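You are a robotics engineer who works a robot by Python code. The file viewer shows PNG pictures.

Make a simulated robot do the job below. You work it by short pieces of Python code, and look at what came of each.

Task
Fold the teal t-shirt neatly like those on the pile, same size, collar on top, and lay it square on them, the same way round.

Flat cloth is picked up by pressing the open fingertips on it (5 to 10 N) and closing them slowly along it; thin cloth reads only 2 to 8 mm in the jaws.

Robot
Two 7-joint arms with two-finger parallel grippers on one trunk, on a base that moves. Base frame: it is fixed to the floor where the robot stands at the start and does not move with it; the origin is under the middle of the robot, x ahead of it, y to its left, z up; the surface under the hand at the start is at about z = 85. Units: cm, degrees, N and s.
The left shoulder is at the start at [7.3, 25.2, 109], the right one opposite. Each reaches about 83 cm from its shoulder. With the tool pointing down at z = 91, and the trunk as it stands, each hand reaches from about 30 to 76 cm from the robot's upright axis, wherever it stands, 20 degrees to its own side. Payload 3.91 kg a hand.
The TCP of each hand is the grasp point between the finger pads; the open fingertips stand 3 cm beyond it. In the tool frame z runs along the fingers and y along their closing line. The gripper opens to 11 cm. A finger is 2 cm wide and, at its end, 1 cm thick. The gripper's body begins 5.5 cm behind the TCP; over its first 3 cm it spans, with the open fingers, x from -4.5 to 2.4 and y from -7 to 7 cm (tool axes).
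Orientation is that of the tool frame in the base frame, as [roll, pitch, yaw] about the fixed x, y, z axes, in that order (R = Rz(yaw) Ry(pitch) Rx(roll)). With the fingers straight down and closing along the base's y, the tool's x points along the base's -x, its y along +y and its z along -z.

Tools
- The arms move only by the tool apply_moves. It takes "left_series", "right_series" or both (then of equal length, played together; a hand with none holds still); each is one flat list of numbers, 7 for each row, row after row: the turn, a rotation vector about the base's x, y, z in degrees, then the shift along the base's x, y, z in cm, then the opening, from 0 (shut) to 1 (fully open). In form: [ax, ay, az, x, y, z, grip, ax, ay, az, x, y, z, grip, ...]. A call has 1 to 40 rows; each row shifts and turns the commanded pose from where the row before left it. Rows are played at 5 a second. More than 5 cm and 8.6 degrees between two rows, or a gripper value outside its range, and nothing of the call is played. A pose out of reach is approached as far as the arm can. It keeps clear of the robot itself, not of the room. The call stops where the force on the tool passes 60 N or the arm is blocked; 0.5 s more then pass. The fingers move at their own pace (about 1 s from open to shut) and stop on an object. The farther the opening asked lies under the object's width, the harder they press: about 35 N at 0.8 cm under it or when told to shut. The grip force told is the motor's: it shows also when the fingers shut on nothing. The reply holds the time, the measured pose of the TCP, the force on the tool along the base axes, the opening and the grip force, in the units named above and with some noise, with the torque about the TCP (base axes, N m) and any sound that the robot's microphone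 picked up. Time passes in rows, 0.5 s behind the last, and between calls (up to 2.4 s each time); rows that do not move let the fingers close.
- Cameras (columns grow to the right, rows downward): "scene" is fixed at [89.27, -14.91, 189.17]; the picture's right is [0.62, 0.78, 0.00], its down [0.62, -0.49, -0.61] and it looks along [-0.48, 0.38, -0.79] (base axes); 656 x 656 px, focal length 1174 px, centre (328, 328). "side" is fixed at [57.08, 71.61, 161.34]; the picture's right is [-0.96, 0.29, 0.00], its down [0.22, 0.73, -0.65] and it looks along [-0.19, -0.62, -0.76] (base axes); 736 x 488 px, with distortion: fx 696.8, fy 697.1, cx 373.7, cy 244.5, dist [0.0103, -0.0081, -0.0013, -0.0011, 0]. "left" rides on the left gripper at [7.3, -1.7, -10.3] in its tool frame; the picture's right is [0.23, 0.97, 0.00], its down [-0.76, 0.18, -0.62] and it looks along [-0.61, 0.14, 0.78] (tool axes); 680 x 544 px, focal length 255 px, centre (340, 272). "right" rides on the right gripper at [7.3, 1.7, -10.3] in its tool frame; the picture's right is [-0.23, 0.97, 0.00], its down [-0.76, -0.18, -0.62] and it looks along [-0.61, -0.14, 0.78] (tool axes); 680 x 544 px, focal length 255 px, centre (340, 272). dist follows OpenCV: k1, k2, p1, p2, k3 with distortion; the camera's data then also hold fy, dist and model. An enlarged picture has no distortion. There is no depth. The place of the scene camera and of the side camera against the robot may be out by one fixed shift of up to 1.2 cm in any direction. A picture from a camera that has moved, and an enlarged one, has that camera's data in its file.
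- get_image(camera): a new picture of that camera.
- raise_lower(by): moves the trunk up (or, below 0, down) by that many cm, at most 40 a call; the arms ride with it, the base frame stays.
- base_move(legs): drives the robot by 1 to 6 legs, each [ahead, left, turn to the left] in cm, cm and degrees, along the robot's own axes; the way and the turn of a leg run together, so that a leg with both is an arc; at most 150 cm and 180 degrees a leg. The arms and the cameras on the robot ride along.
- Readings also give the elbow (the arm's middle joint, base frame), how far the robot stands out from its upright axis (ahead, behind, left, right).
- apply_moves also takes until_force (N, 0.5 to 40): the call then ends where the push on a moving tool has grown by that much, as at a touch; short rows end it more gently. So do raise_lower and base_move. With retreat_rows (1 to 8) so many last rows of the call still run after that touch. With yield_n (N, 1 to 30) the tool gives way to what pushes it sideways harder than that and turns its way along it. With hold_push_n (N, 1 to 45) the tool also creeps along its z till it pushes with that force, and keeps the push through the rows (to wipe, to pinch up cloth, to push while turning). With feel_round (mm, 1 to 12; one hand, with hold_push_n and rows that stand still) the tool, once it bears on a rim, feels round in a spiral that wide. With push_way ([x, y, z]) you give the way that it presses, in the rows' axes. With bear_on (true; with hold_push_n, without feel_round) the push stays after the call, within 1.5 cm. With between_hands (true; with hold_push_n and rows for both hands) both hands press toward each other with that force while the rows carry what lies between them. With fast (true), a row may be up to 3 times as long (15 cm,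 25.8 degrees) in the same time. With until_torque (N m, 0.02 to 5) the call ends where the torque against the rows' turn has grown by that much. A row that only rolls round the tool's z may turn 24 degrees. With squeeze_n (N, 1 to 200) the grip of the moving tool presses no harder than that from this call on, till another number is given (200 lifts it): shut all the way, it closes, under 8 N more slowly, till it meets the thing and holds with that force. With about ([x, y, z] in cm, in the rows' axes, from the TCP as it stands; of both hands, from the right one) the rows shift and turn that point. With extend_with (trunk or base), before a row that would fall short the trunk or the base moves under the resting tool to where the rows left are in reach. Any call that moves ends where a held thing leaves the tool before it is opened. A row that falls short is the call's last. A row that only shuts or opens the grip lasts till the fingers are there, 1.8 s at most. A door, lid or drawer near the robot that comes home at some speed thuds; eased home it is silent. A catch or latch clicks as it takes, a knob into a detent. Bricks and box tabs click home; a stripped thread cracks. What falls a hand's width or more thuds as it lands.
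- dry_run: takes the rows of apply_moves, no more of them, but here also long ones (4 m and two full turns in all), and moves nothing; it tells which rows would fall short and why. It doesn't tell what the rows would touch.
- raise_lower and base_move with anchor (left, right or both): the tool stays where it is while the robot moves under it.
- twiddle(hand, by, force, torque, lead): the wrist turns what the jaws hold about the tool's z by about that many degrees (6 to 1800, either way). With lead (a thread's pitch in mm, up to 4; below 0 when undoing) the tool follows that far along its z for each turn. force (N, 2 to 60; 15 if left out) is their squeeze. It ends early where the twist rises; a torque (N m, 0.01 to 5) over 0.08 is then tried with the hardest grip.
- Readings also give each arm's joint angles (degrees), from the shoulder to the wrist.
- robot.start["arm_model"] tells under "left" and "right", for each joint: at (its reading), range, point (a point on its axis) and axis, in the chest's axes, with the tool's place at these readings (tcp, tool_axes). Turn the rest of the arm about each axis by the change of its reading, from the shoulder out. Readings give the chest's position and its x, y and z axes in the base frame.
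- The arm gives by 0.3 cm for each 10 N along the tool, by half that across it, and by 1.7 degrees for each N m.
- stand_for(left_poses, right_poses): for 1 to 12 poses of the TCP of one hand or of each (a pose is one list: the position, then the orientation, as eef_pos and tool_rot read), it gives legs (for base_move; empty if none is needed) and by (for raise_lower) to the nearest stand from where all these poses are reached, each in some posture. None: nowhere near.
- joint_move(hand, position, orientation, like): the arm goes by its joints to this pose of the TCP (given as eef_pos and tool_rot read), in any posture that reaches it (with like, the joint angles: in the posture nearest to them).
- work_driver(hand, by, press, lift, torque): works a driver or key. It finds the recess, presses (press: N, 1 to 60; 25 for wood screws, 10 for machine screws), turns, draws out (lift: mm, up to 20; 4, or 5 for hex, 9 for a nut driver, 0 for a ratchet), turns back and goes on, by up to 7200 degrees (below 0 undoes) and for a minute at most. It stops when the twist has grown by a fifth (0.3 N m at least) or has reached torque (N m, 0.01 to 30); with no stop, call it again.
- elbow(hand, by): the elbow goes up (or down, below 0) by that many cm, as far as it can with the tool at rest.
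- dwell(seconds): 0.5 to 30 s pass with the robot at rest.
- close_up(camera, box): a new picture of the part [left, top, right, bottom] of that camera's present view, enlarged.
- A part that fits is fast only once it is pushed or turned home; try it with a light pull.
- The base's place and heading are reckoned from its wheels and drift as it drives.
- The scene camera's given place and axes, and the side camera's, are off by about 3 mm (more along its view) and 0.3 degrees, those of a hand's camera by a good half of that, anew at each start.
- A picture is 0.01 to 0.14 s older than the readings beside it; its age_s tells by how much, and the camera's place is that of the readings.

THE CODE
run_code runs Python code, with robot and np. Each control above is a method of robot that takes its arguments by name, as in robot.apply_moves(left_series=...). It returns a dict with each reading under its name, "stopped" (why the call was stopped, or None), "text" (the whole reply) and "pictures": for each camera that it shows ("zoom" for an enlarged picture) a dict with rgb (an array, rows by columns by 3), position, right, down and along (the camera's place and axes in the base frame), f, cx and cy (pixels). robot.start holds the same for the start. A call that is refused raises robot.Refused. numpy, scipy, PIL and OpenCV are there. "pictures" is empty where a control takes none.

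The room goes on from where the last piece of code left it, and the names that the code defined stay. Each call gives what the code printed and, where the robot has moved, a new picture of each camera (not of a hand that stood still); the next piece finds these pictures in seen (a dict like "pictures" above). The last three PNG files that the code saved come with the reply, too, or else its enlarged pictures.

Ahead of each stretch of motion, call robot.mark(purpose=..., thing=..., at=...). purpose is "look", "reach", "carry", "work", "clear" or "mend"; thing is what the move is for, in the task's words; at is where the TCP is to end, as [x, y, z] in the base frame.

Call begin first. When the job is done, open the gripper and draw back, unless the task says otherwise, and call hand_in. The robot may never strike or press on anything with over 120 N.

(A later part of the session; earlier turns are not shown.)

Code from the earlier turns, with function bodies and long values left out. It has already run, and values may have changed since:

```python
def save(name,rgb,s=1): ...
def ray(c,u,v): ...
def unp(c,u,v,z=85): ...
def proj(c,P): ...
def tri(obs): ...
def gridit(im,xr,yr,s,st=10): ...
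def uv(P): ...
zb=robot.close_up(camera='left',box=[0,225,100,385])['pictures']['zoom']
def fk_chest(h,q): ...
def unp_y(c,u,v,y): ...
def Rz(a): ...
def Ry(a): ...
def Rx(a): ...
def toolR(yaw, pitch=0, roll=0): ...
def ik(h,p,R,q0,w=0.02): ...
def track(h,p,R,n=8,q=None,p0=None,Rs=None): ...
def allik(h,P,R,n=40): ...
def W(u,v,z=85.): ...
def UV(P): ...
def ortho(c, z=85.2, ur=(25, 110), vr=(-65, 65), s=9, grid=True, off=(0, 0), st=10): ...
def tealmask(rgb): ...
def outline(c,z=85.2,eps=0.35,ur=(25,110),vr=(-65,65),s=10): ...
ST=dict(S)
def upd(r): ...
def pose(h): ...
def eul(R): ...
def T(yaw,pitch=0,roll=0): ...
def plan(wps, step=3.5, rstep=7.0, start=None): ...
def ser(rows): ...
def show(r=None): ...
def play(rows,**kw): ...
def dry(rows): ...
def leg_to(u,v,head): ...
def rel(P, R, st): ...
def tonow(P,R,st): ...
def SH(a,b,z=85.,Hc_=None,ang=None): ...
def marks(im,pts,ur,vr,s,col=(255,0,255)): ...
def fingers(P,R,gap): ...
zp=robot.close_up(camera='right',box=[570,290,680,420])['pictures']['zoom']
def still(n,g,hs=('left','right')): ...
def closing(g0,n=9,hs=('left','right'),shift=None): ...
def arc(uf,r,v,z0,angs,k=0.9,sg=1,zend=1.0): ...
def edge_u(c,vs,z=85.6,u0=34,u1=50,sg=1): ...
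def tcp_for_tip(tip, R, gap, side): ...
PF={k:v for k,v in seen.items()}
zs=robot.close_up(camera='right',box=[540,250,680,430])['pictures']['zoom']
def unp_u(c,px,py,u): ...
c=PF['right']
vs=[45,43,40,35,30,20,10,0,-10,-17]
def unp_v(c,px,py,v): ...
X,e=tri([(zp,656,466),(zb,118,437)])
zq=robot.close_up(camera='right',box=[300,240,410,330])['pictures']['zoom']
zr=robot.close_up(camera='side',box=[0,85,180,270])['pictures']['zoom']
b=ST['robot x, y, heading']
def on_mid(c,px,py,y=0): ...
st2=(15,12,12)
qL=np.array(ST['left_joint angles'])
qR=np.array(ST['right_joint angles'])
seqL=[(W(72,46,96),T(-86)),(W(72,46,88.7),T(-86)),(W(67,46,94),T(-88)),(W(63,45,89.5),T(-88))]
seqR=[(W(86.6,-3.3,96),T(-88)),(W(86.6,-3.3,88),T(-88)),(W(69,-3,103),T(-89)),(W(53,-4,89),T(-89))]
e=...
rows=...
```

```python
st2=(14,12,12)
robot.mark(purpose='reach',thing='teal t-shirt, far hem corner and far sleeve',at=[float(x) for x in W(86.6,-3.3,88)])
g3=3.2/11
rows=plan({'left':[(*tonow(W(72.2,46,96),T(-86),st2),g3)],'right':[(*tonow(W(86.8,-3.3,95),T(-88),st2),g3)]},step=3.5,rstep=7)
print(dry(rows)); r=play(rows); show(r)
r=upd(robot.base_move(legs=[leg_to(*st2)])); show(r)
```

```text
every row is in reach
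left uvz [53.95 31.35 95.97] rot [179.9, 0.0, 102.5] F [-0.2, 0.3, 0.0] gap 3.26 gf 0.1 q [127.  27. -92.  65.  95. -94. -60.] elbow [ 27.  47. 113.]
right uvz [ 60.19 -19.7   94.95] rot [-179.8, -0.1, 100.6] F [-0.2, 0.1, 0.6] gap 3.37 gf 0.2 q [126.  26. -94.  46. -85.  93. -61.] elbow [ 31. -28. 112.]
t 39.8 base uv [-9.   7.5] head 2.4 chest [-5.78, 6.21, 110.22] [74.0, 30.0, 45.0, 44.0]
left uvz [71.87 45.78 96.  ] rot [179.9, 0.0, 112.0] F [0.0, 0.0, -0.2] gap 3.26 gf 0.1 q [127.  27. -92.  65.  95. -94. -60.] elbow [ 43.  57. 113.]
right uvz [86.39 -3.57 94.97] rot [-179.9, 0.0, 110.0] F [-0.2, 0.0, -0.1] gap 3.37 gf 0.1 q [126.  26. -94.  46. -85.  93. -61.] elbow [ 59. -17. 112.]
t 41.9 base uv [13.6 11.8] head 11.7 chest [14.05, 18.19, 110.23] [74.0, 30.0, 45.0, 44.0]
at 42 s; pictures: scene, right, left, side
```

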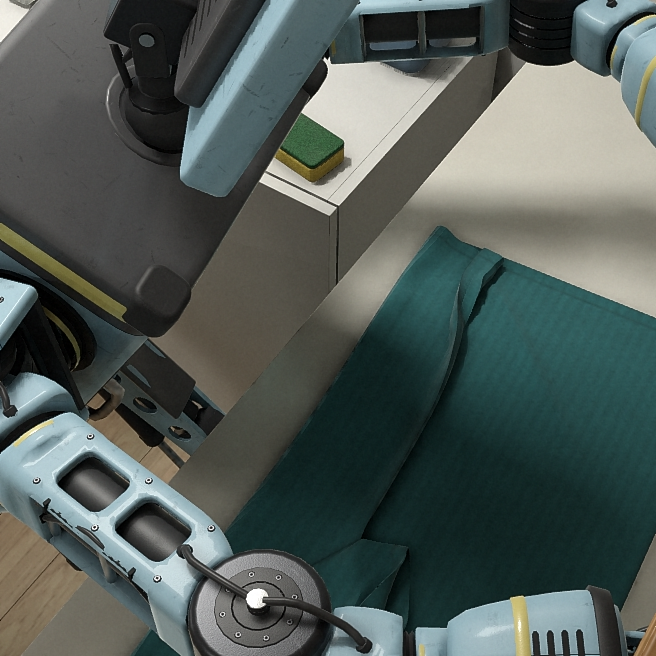

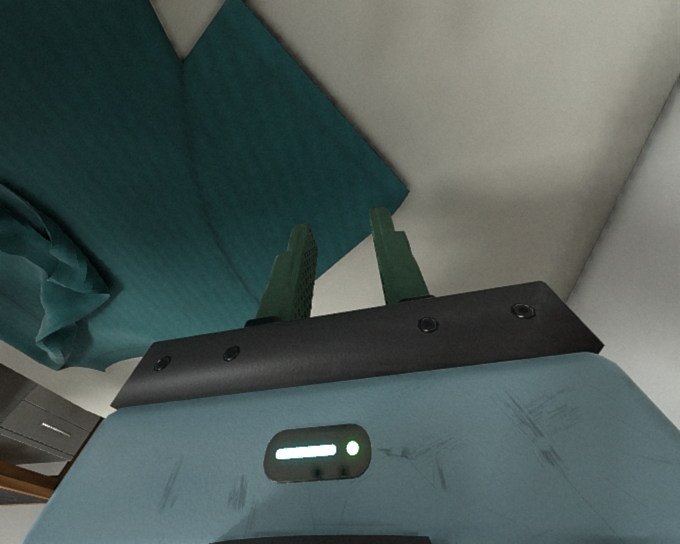

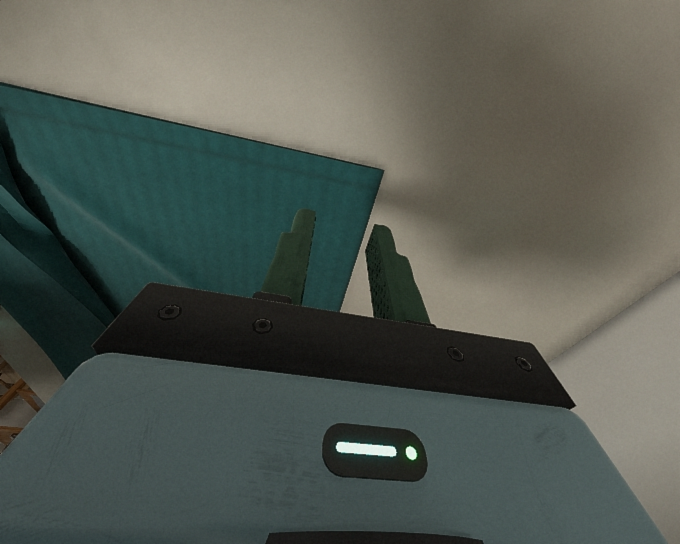

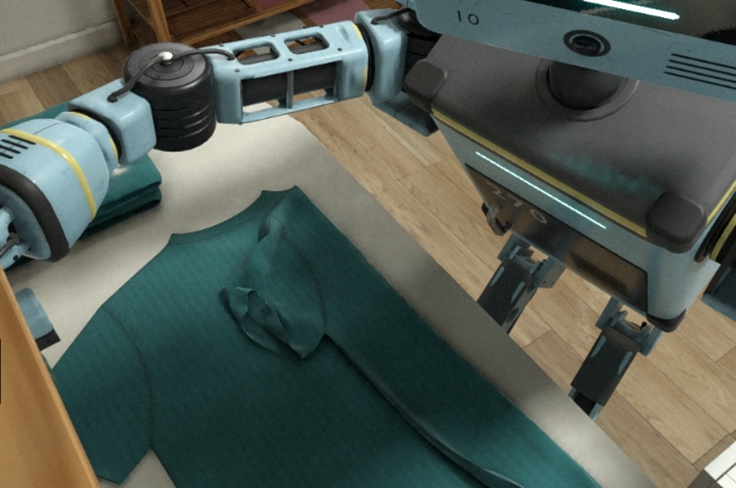

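```python
PG={k:v for k,v in seen.items()}
gl,gr=W(72.2,46.0,88.7),W(87.3,-3.0,88.1)
ur,vr=(55,80),(30,54)
a=marks(ortho(seen['left'],85.7,ur,vr,25,st=5),fingers(gl,T(-86),3.2),ur,vr,25)
ur,vr=(72,97),(-15,11)
b_=marks(ortho(seen['right'],85.2,ur,vr,25,st=5),fingers(gr,T(-88),3.2),ur,vr,25)
save('a.png',np.hstack([a,b_]))
save('b.png',np.hstack([ortho(seen['right'],85.3,(38,97),(-35,12),12),ortho(seen['side'],85.6,(38,97),(-35,12),12)]))
```

```text
at 42 s; pictures: a.png, b.png
```

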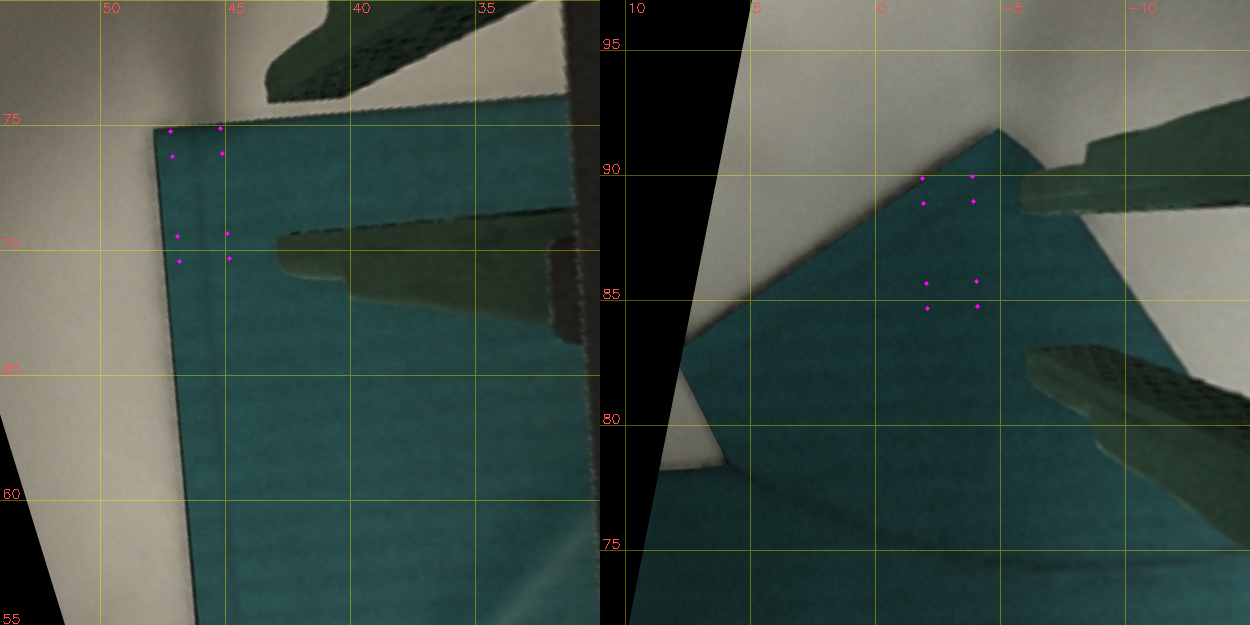

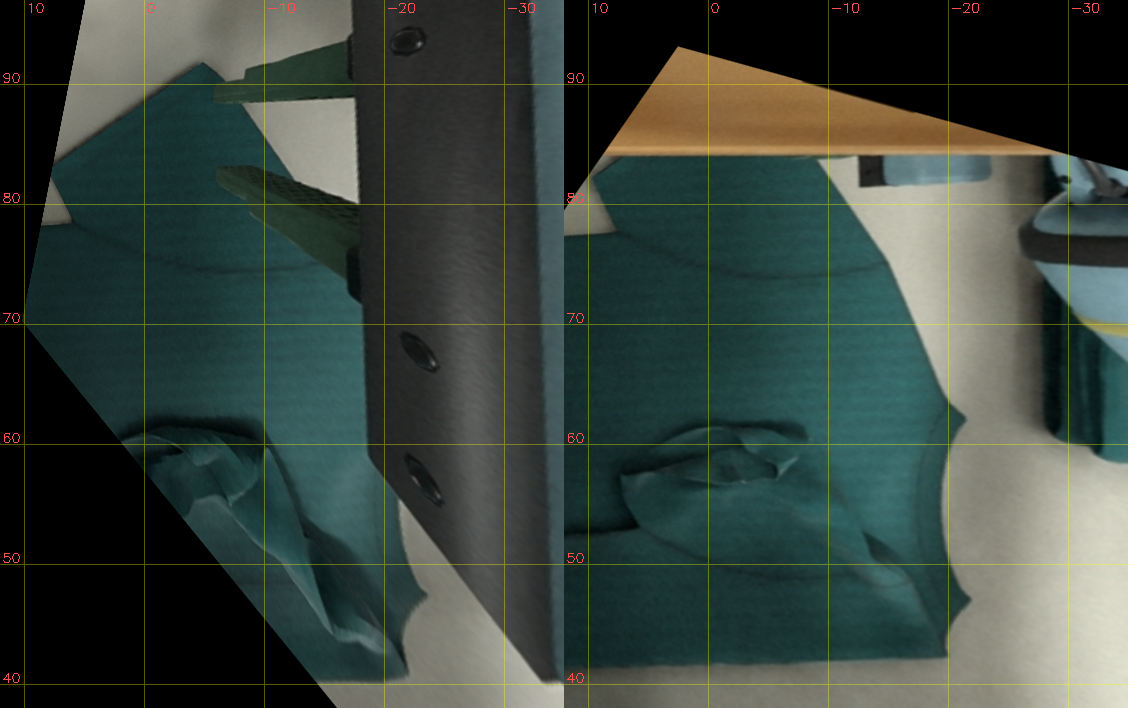

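```python
gl,gr=W(72.4,45.6,89.2),W(87.9,-4.5,88.6)
rows=plan({'left':[(gl,T(-86),g3)],'right':[(gr,T(-88),g3)]},step=2.5)
print(dry(rows)); r=play(rows)
r=play(still(6,g3),hold_push_n=7); show(r)
if min(ST['left_wrist_force'][2],ST['right_wrist_force'][2])<5:
    r=play(still(4,g3),hold_push_n=7); show(r)
def closerows(g0,g1,n,dirs):
    # dirs[h]: unit vector toward the finger that is to stay where it is
    out={}
    for h,d in dirs.items():
        rows=np.zeros((n,7)); rows[:,6]=np.linspace(g0,g1,n+1)[1:]/11
        rows[:,3:6]=np.array(d)*(g0-max(g1,0.4))/2/n; out[h]=rows
    return out
dirs={'left':-T(-86)[:,1],'right':-T(-88)[:,1]}
if min(ST['left_wrist_force'][2],ST['right_wrist_force'][2])>=5:
    r=play(closerows(3.2,1.5,5,dirs),hold_push_n=7); show(r)
    robot.close_up(camera='left',box=[270,150,420,270]); robot.close_up(camera='right',box=[260,150,420,280])
```

```text
every row is in reach
left uvz [72.34 45.58 88.76] rot [179.8, 0.0, 112.0] F [0.4, 0.8, 9.0] gap 3.26 gf 0.1 q [120.  26. -92.  64.  91. -88. -60.] elbow [ 43.  56. 109.]
right uvz [87.88 -4.54 88.1 ] rot [179.9, 0.0, 110.0] F [-0.2, 0.1, 6.5] gap 3.06 gf 1.1 q [120.  24. -95.  38. -86.  86. -66.] elbow [ 59. -15. 109.]
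t 44.4 base uv [13.6 11.8] head 11.7 chest [13.94, 18.16, 110.23] [75.0, 30.0, 44.0, 42.0]
left uvz [71.58 45.5  88.78] rot [179.9, 0.2, 112.1] F [1.6, 1.2, 6.1] gap 1.46 gf 0.0 q [120.  28. -92.  67.  91. -88. -59.] elbow [ 43.  57. 109.]
right uvz [87.08 -4.52 88.1 ] rot [179.8, -0.2, 110.1] F [2.0, 0.5, 6.3] gap 1.43 gf 0.3 q [120.  26. -95.  44. -86.  86. -63.] elbow [ 59. -17. 109.]
t 45.8 base uv [13.6 11.8] head 11.7 chest [13.97, 18.18, 110.22] [74.0, 30.0, 45.0, 43.0]
at 46 s; pictures: scene, right, left, side, 087_zoom.png, 088_zoom.png
```

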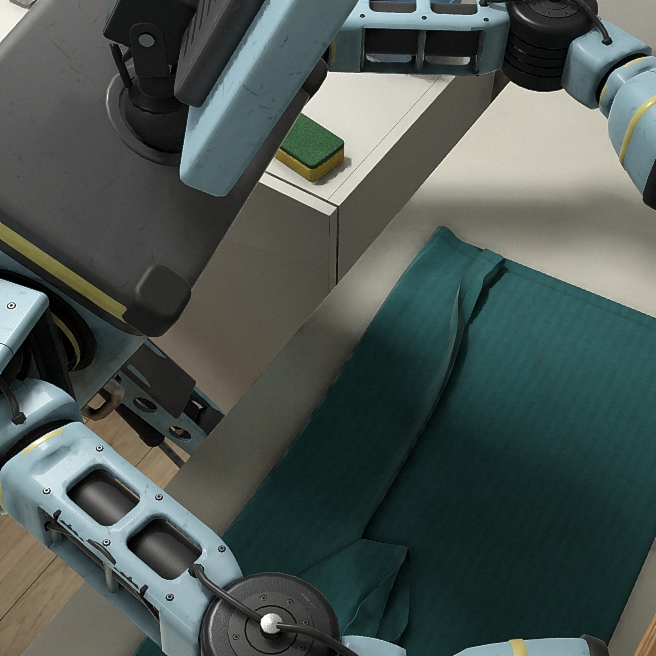

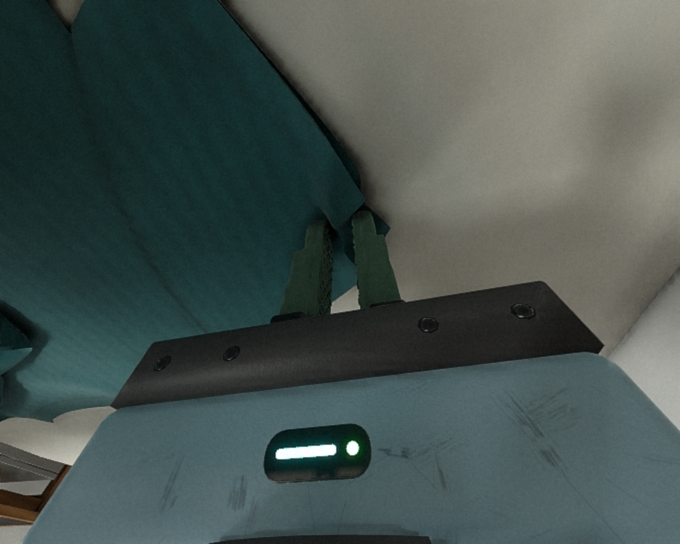

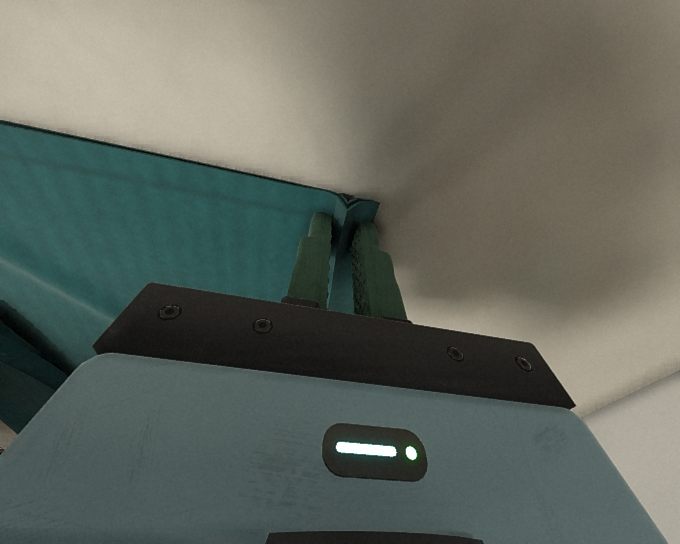

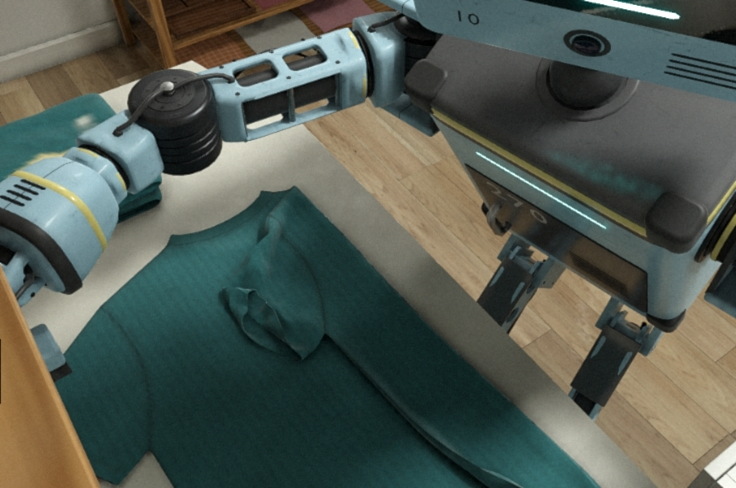

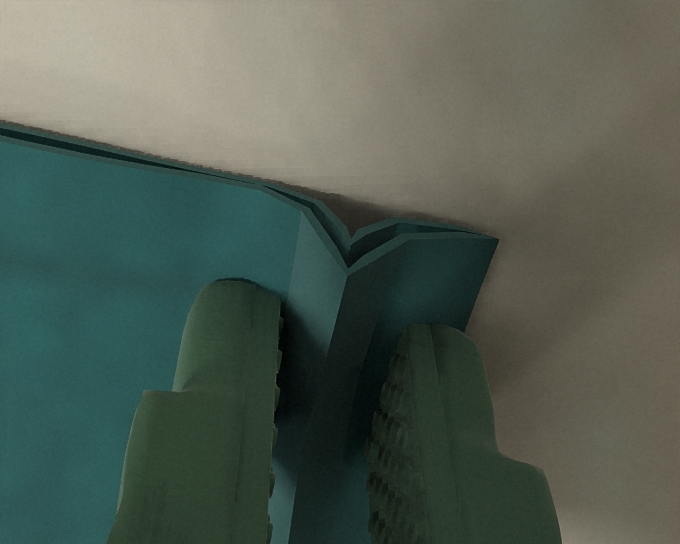

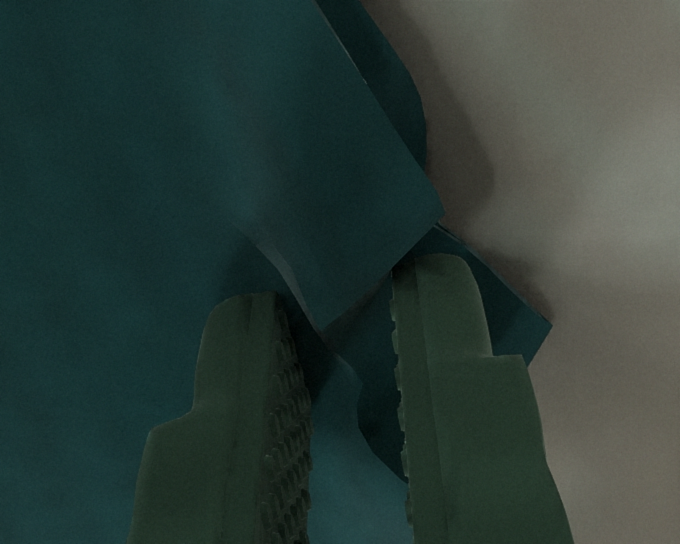

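```python
rows=closerows(1.5,1.1,1,dirs); r2=closerows(1.1,0,1,dirs)
for h in rows: rows[h]=np.vstack([rows[h],r2[h],np.zeros((3,7))])
r=play(rows,hold_push_n=7); show(r)
robot.close_up(camera='left',box=[270,150,420,270])
robot.mark(purpose='work',thing='teal t-shirt: fold the far side in',at=[float(x) for x in W(52,-4.5,89.5)])
pl,pr=UV(ST['left_eef_pos']),UV(ST['right_eef_pos']); print(pl,pr)
rows=plan({'left':[(W(pl[0]+0.8,pl[1]-0.2,89.8),T(-87),0),(W(pl[0]+2.7,pl[1]-0.9,90.3),T(-89),0)],'right':[(W(pr[0],pr[1],89.2),T(-88.3),0),(W(pr[0]-0.1,pr[1]-0.2,89.9),T(-89),0)]},step=1.2)
r=play(rows); show(r)
robot.close_up(camera='left',box=[270,150,420,270]); robot.close_up(camera='right',box=[260,150,420,280])
```

```text
left uvz [71.02 45.49 88.79] rot [179.8, 0.3, 112.0] F [0.9, -1.1, 8.0] gap 0.37 gf 34.9 q [120.  29. -92.  69.  90. -88. -58.] elbow [ 43.  58. 109.]
right uvz [86.55 -4.59 88.11] rot [179.5, -0.2, 110.1] F [1.6, 1.1, 6.1] gap 0.34 gf 7.9 q [120.  28. -95.  47. -87.  86. -61.] elbow [ 59. -18. 109.]
t 47.1 base uv [13.6 11.8] head 11.7 chest [13.97, 18.17, 110.22] [74.0, 30.0, 46.0, 44.0]
[71.02301126 45.4890764  88.79      ] [86.54776244 -4.5893481  88.11      ]
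left uvz [73.52 44.65 89.79] rot [179.9, -0.3, 109.2] F [0.1, -0.2, -0.1] gap 0.37 gf 34.9 q [120.  24. -91.  60.  90. -89. -64.] elbow [ 44.  55. 109.]
right uvz [86.35 -4.75 89.49] rot [-179.7, 0.4, 109.1] F [0.2, 0.2, -0.3] gap 0.31 gf 6.5 q [122.  28. -95.  48. -86.  88. -60.] elbow [ 59. -18. 110.]
t 48.8 base uv [13.6 11.8] head 11.7 chest [14.02, 18.21, 110.22] [74.0, 30.0, 43.0, 44.0]
at 49 s; pictures: scene, right, left, side, 091_zoom.png, 093_zoom.png, 094_zoom.png
```

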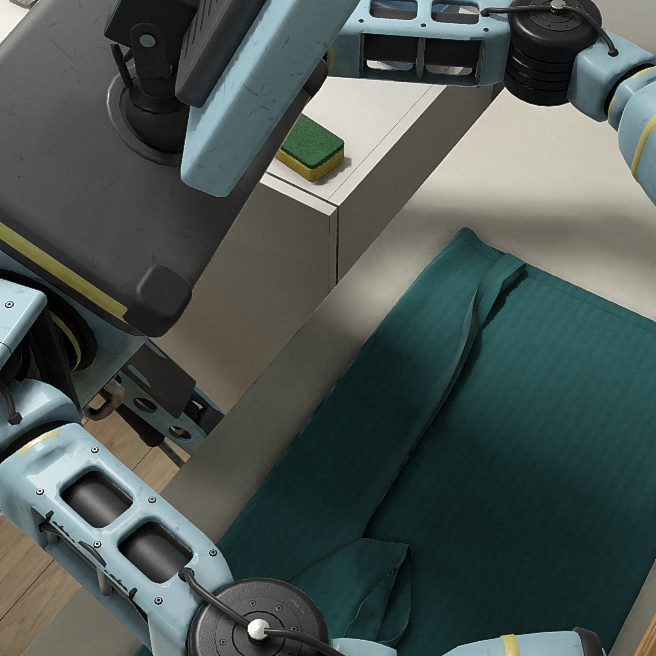

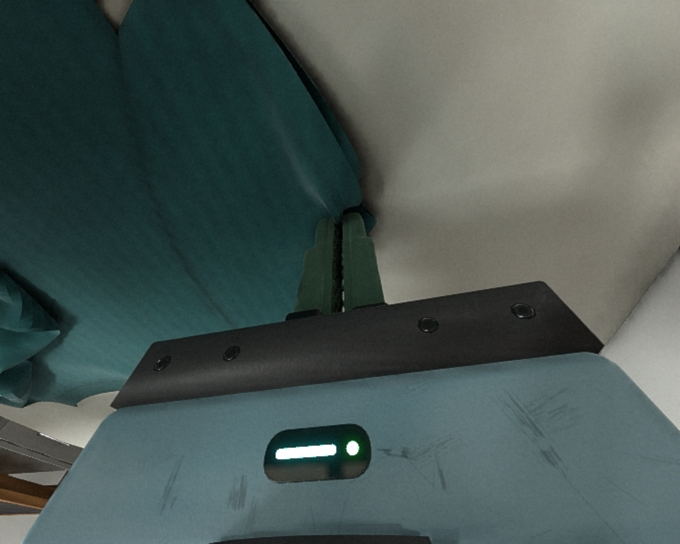

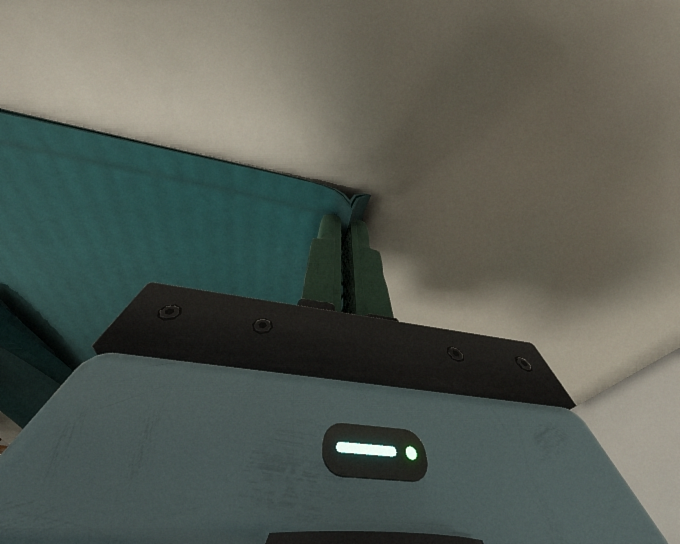

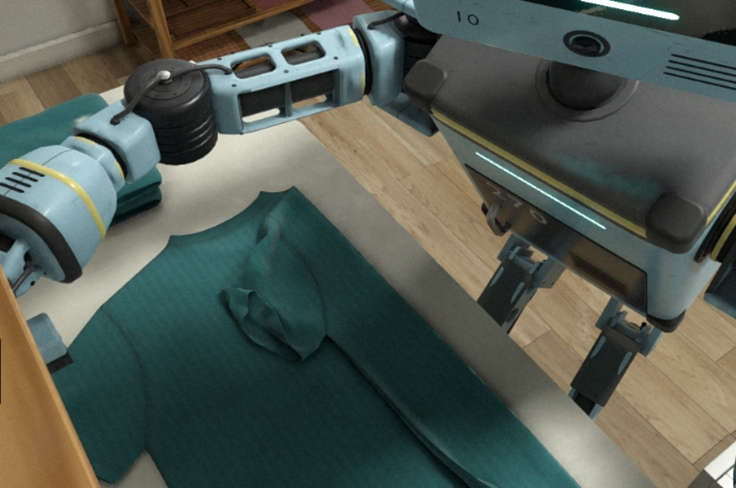

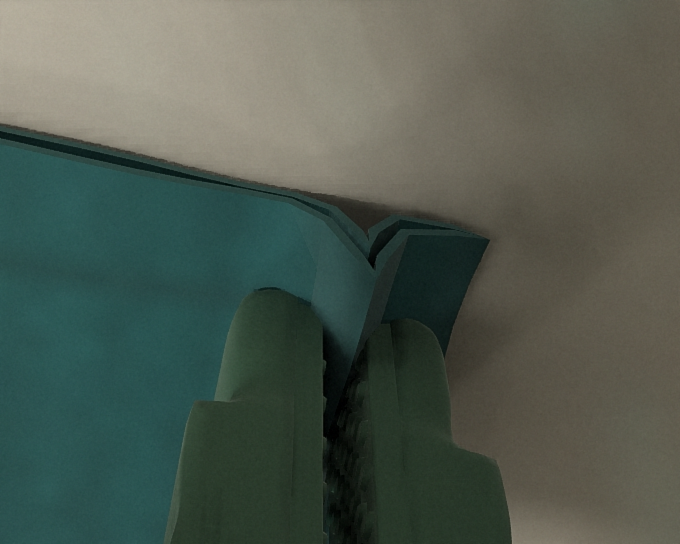

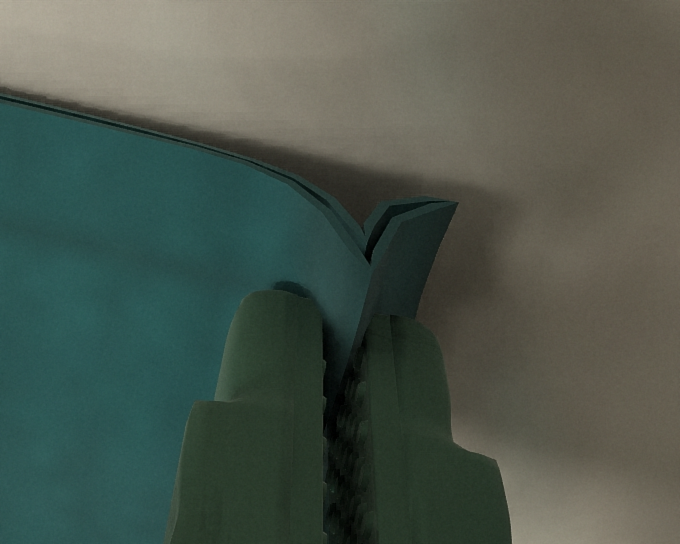

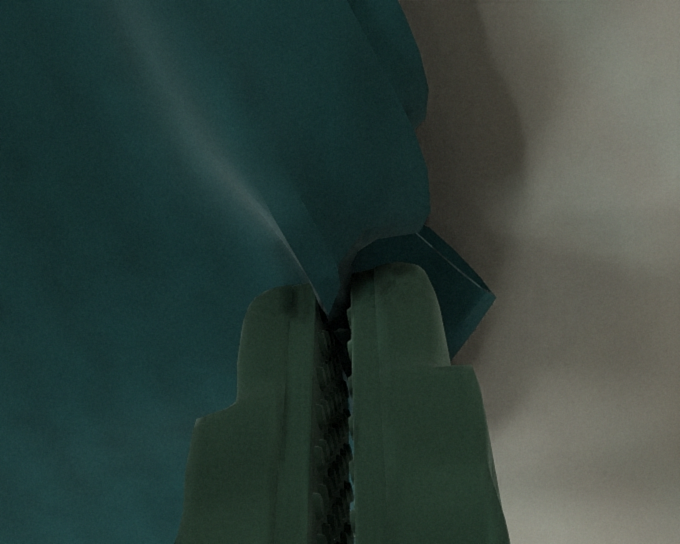

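```python
PH={k:v for k,v in seen.items()}
vs=[43,40,35,30,20,10,0,-10,-17]
for k in ('scene','side'): print(k,edge_u(PH[k],vs,z=85.8))
save('a.png',ortho(PH['scene'],85.7,(32,82),(-15,52),14))
```

```text
scene {43: 41.5, 40: 41.2, 35: 41.2, 30: 41.1, 20: 41.2, 10: 41.7, 0: 42.0, -10: None, -17: None}
side {43: None, 40: None, 35: 40.9, 30: 40.9, 20: 41.2, 10: 41.7, 0: 42.0, -10: 42.3, -17: 42.7}
at 49 s; pictures: a.png
```

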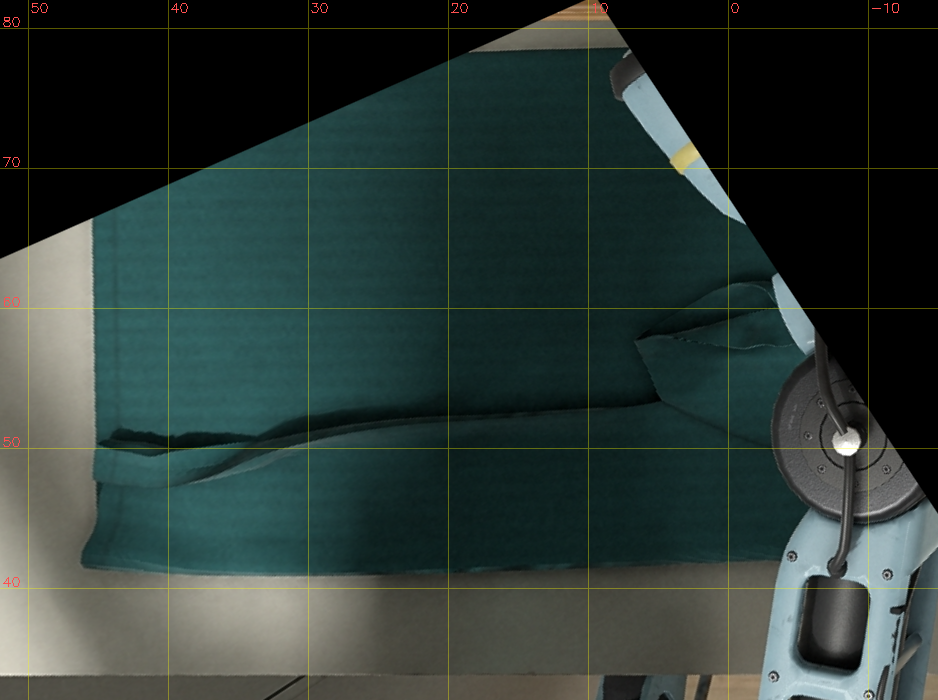

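```python
angs=[30,60,90,120,145,162]
aL=arc(68.1,5.4,44.6,88.6,angs,k=0.85,sg=-1); aR=arc(69.5,16.8,-5.1,87.95,angs,k=0.85,sg=-1)
aL[0]=W(72.9,44.6,91.3); aL[-2]=W(64.3,44.5,91.6); aL[-1]=W(63.5,44.45,90.6)
aR[-2]=W(56.6,-5.4,96.0); aR[-1]=W(53.6,-5.5,91.6)
rl=[0,0,4,10,16,20]
rows=plan({'left':[(p,T(-89,0,ro),0) for p,ro in zip(aL,rl)],'right':[(p,T(-89),0) for p in aR]},step=2.8)
print(len(rows['left']),dry(rows))
r=play(rows); show(r)
```

```text
16 every row is in reach
left uvz [63.54 44.5  90.6 ] rot [160.3, 0.1, 108.9] F [-0.6, 0.2, -0.1] gap 0.37 gf 34.8 q [120.  49. -91. 109.  74. -76. -38.] elbow [ 35.  65. 109.]
right uvz [53.6  -5.54 91.53] rot [180.0, -0.4, 108.7] F [0.1, 0.3, 0.4] gap 0.31 gf 6.6 q [127.  65. -94. 138. -87.  89.  -5.] elbow [ 48. -36. 111.]
t 52.5 base uv [13.6 11.8] head 11.7 chest [14.04, 18.2, 110.14] [59.0, 30.0, 55.0, 60.0]
at 53 s; pictures: scene, right, left, side
```

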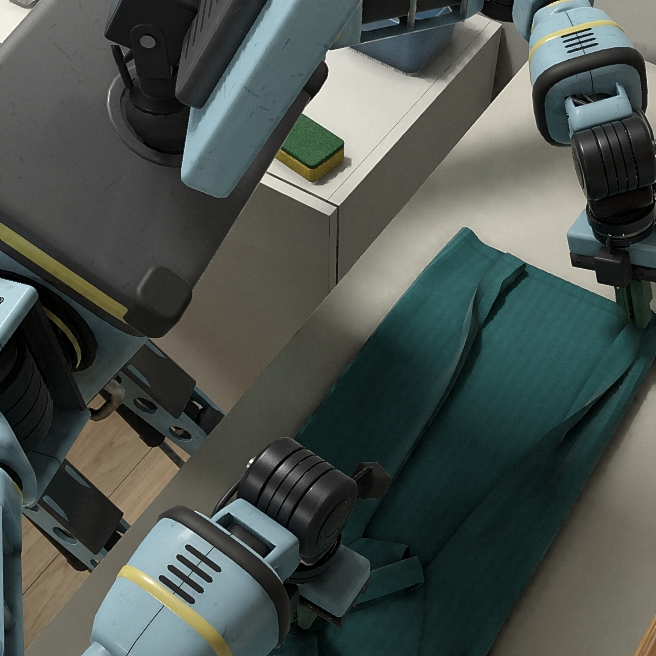

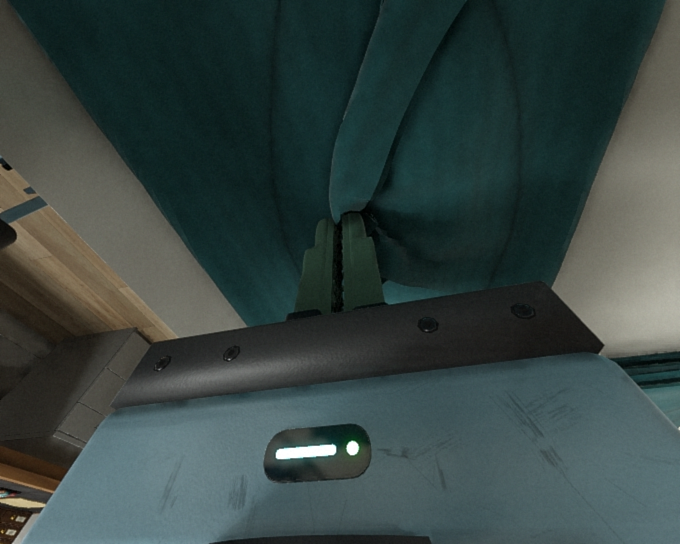

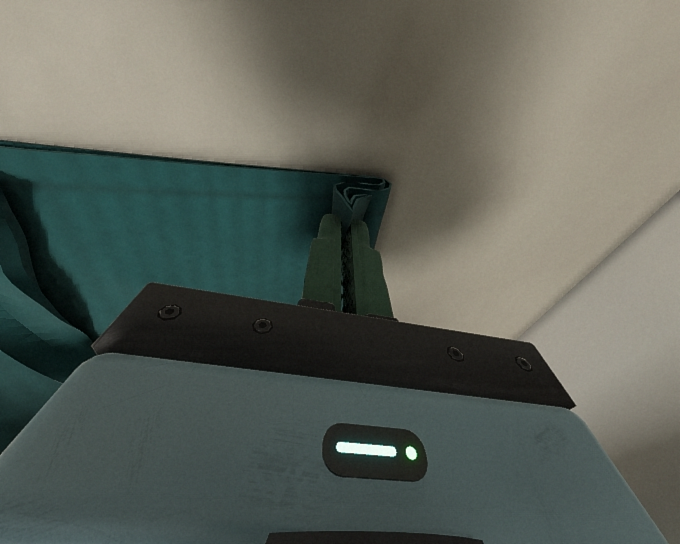

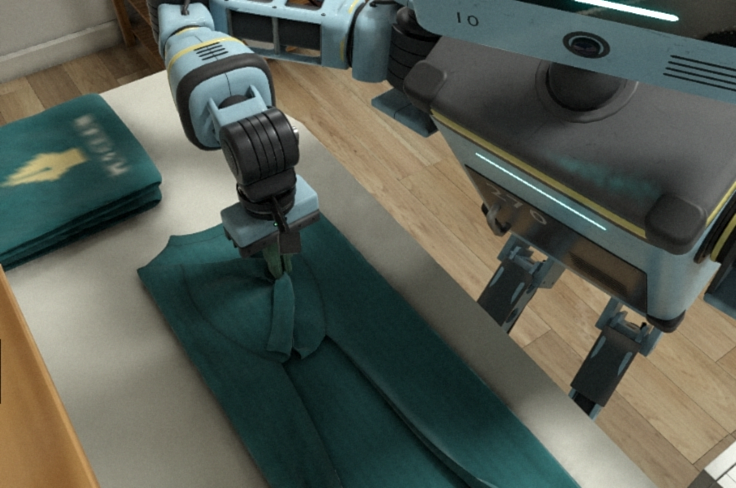

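```python
PI={k:v for k,v in seen.items()}
vs=[43,40,35,30,20,10,0,-10,-17]
for k in ('scene','side','left','right'): print(k,'near',edge_u(PI[k],vs,z=85.8),'\n   far',edge_u(PI[k],vs,85.8,76,60,-1))
save('a.png',np.hstack([ortho(PI['side'],85.8,(36,76),(-28,35),12),ortho(PI['left'],86,(36,76),(20,52),12)]))
save('b.png',ortho(PI['scene'],85.8,(36,76),(-15,52),14))
```

```text
scene near {43: 41.5, 40: 41.3, 35: 41.2, 30: 41.1, 20: 41.2, 10: 46.8, 0: None, -10: None, -17: None} 
   far {43: 67.4, 40: 68.2, 35: 68.5, 30: 68.5, 20: 68.7, 10: 68.9, 0: 67.8, -10: None, -17: None}
side near {43: None, 40: None, 35: 40.9, 30: 40.9, 20: 41.2, 10: 41.5, 0: 42.0, -10: 42.3, -17: None} 
   far {43: None, 40: None, 35: None, 30: None, 20: 68.0, 10: 68.5, 0: 68.8, -10: 68.8, -17: 68.9}
left near {43: 49.4, 40: 48.3, 35: 46.4, 30: 44.5, 20: None, 10: None, 0: None, -10: None, -17: None} 
   far {43: 68.5, 40: 63.8, 35: None, 30: None, 20: None, 10: None, 0: None, -10: None, -17: None}
right near {43: None, 40: None, 35: None, 30: None, 20: None, 10: None, 0: 41.7, -10: 42.1, -17: None} 
   far {43: None, 40: None, 35: None, 30: None, 20: None, 10: None, 0: 69.6, -10: 69.3, -17: None}
at 53 s; pictures: a.png, b.png
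```

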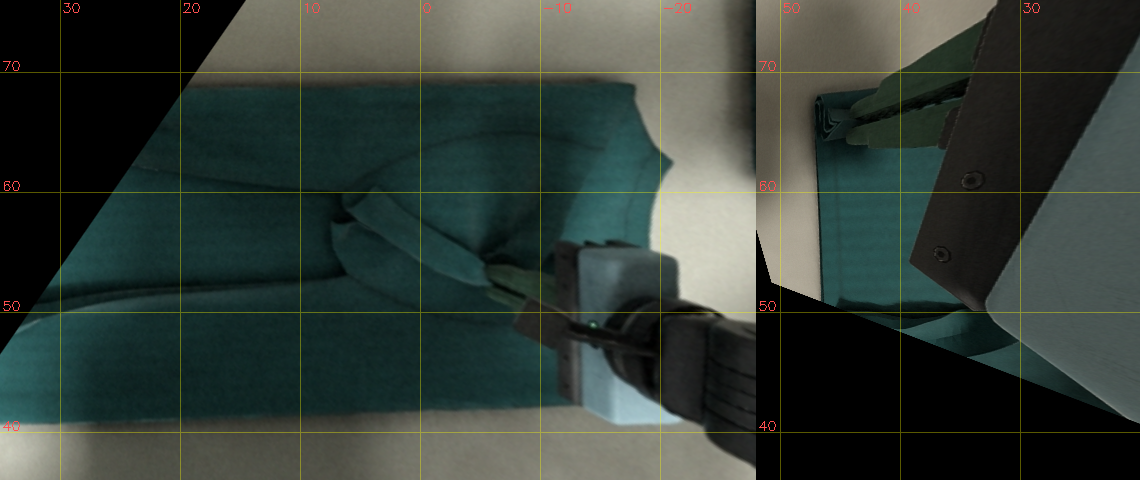

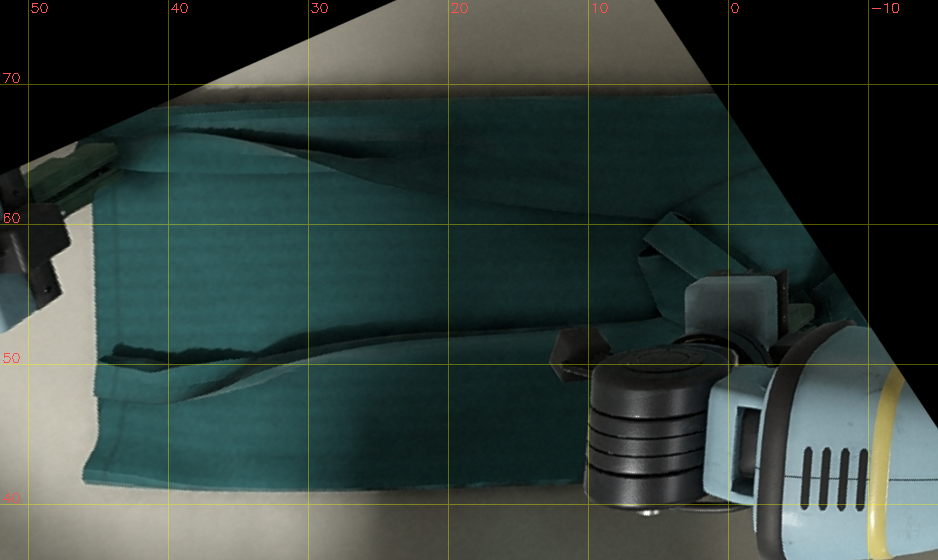

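```python
rows=plan({'left':[(W(60.7,44.4,90.7),T(-89,0,24),0)],'right':[(W(52.1,-5.6,91.4),T(-89),0)]},step=1.0)
for h in rows: rows[h]=np.vstack([rows[h],[0,0,0,0,0,0,0.4]])
r=play(rows); show(r)
robot.mark(purpose='clear',thing='teal t-shirt',at=[float(x) for x in W(58,44.5,99)])
rows=plan({'left':[(W(59.5,44.5,94),T(-89,0,20),0.4),(W(58,45,99),T(-89,0,5),0.4)],'right':[(W(52.1,-5.6,95),T(-89),0.4),(W(53,-3,101),T(-89),0.4)]},step=3)
r=play(rows); show(r)
```

```text
left uvz [60.7  44.25 90.7 ] rot [156.0, -0.4, 108.9] F [-0.9, 0.1, 0.1] gap 4.39 gf 0.0 q [120.  53. -92. 118.  69. -75. -33.] elbow [ 32.  67. 109.]
right uvz [52.07 -5.63 91.41] rot [-179.9, 0.1, 109.1] F [0.0, 0.1, -0.3] gap 4.45 gf 0.0 q [127.  65. -94. 141. -87.  89.  -3.] elbow [ 48. -36. 111.]
t 54.1 base uv [13.6 11.8] head 11.7 chest [14.02, 18.19, 110.27] [57.0, 30.0, 57.0, 60.0]
left uvz [58.06 45.02 99.04] rot [175.1, 0.1, 109.2] F [-0.5, 0.2, -0.4] gap 4.39 gf 0.0 q [130.  49. -87. 108.  96. -94. -41.] elbow [ 34.  66. 113.]
right uvz [ 53.05  -2.94 101.04] rot [-179.9, 0.0, 109.1] F [0.2, -0.2, -0.2] gap 4.45 gf 0.1 q [139.  58. -87. 134. -70.  96.  -1.] elbow [ 50. -33. 116.]
t 55.5 base uv [13.6 11.8] head 11.7 chest [14.05, 18.2, 110.17] [56.0, 30.0, 55.0, 58.0]
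at 55 s; pictures: scene, right, left, side
```

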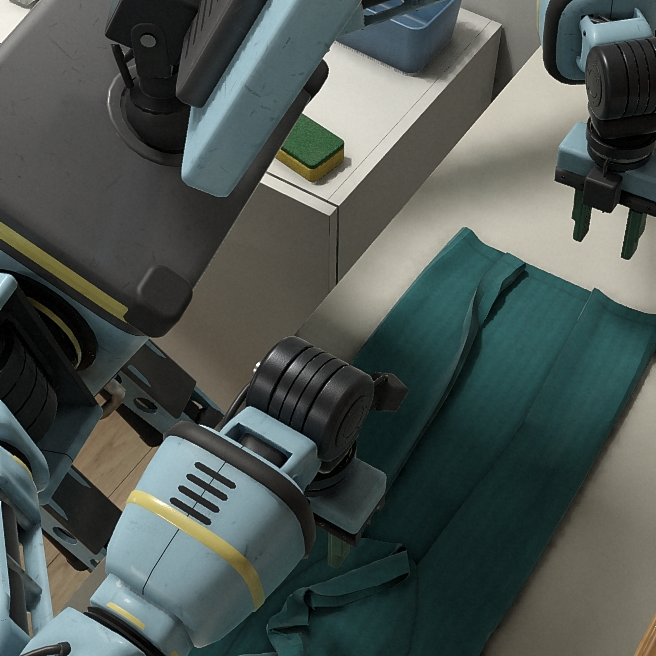

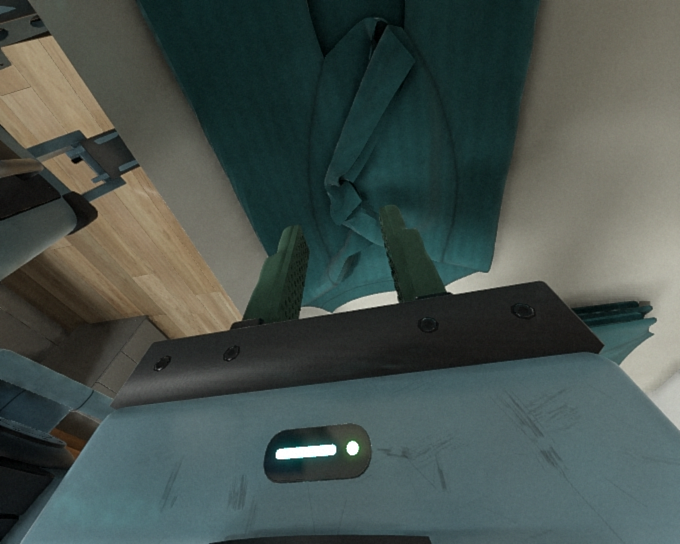

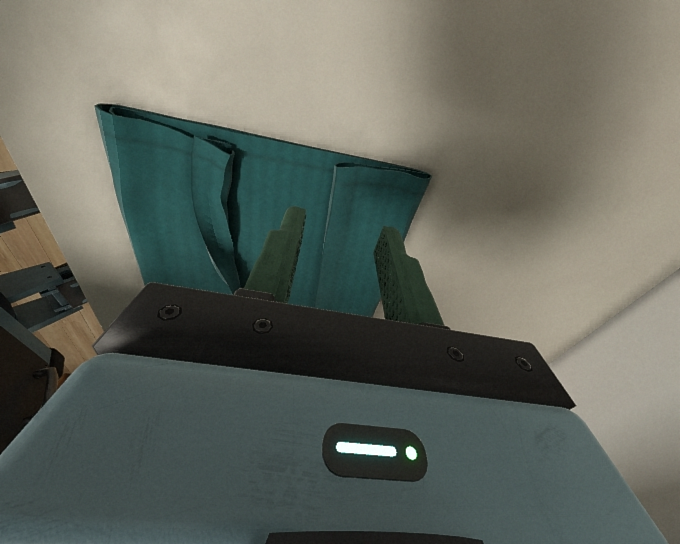

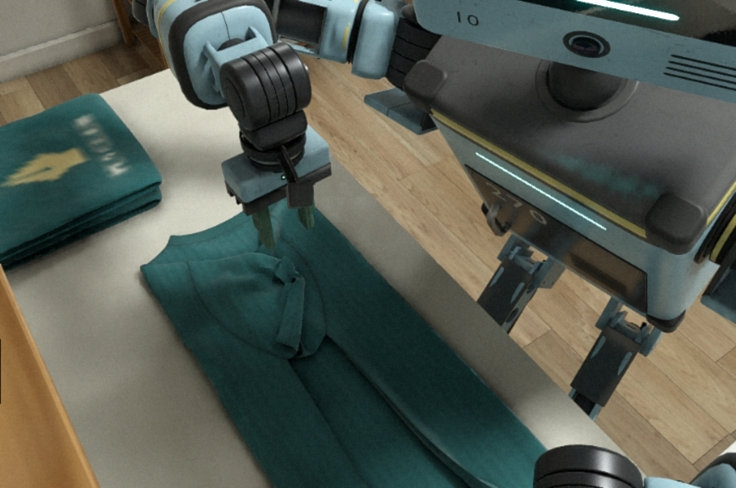

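```python
PJ={k:v for k,v in seen.items()}
for k in ('scene','side','left','right'): print(k,'near',edge_u(PJ[k],vs,z=85.8),'\n   far',edge_u(PJ[k],vs,85.8,76,60,-1))
save('a.png',np.hstack([ortho(PJ['side'],85.8,(36,76),(-28,35),12),ortho(PJ['left'],86,(36,76),(20,52),12)]))
save('b.png',ortho(PJ['scene'],85.8,(36,76),(-15,52),14))
z=robot.close_up(camera='left',box=[60,70,460,300])['pictures']['zoom']; save('c.png',z['rgb'],1.5)
```

```text
scene near {43: 41.5, 40: 41.3, 35: 41.2, 30: 41.1, 20: 48.6, 10: None, 0: None, -10: 48.5, -17: None} 
   far {43: 67.4, 40: 67.9, 35: 68.1, 30: 68.3, 20: 68.6, 10: 68.8, 0: 67.8, -10: None, -17: None}
side near {43: None, 40: None, 35: 43.8, 30: 40.9, 20: 41.1, 10: 41.5, 0: 42.0, -10: 42.3, -17: 45.7} 
   far {43: None, 40: None, 35: None, 30: None, 20: 68.0, 10: 68.3, 0: 68.2, -10: 68.5, -17: 68.4}
left near {43: 40.6, 40: 40.5, 35: 40.4, 30: 40.5, 20: None, 10: None, 0: None, -10: None, -17: None} 
   far {43: 67.5, 40: 65.0, 35: 66.3, 30: 68.2, 20: None, 10: None, 0: None, -10: None, -17: None}
right near {43: None, 40: None, 35: None, 30: None, 20: None, 10: 41.6, 0: 42.0, -10: 42.3, -17: 45.0} 
   far {43: None, 40: None, 35: None, 30: None, 20: None, 10: None, 0: 68.8, -10: 68.7, -17: 69.0}
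at 55 s; pictures: a.png, b.png, c.png
```

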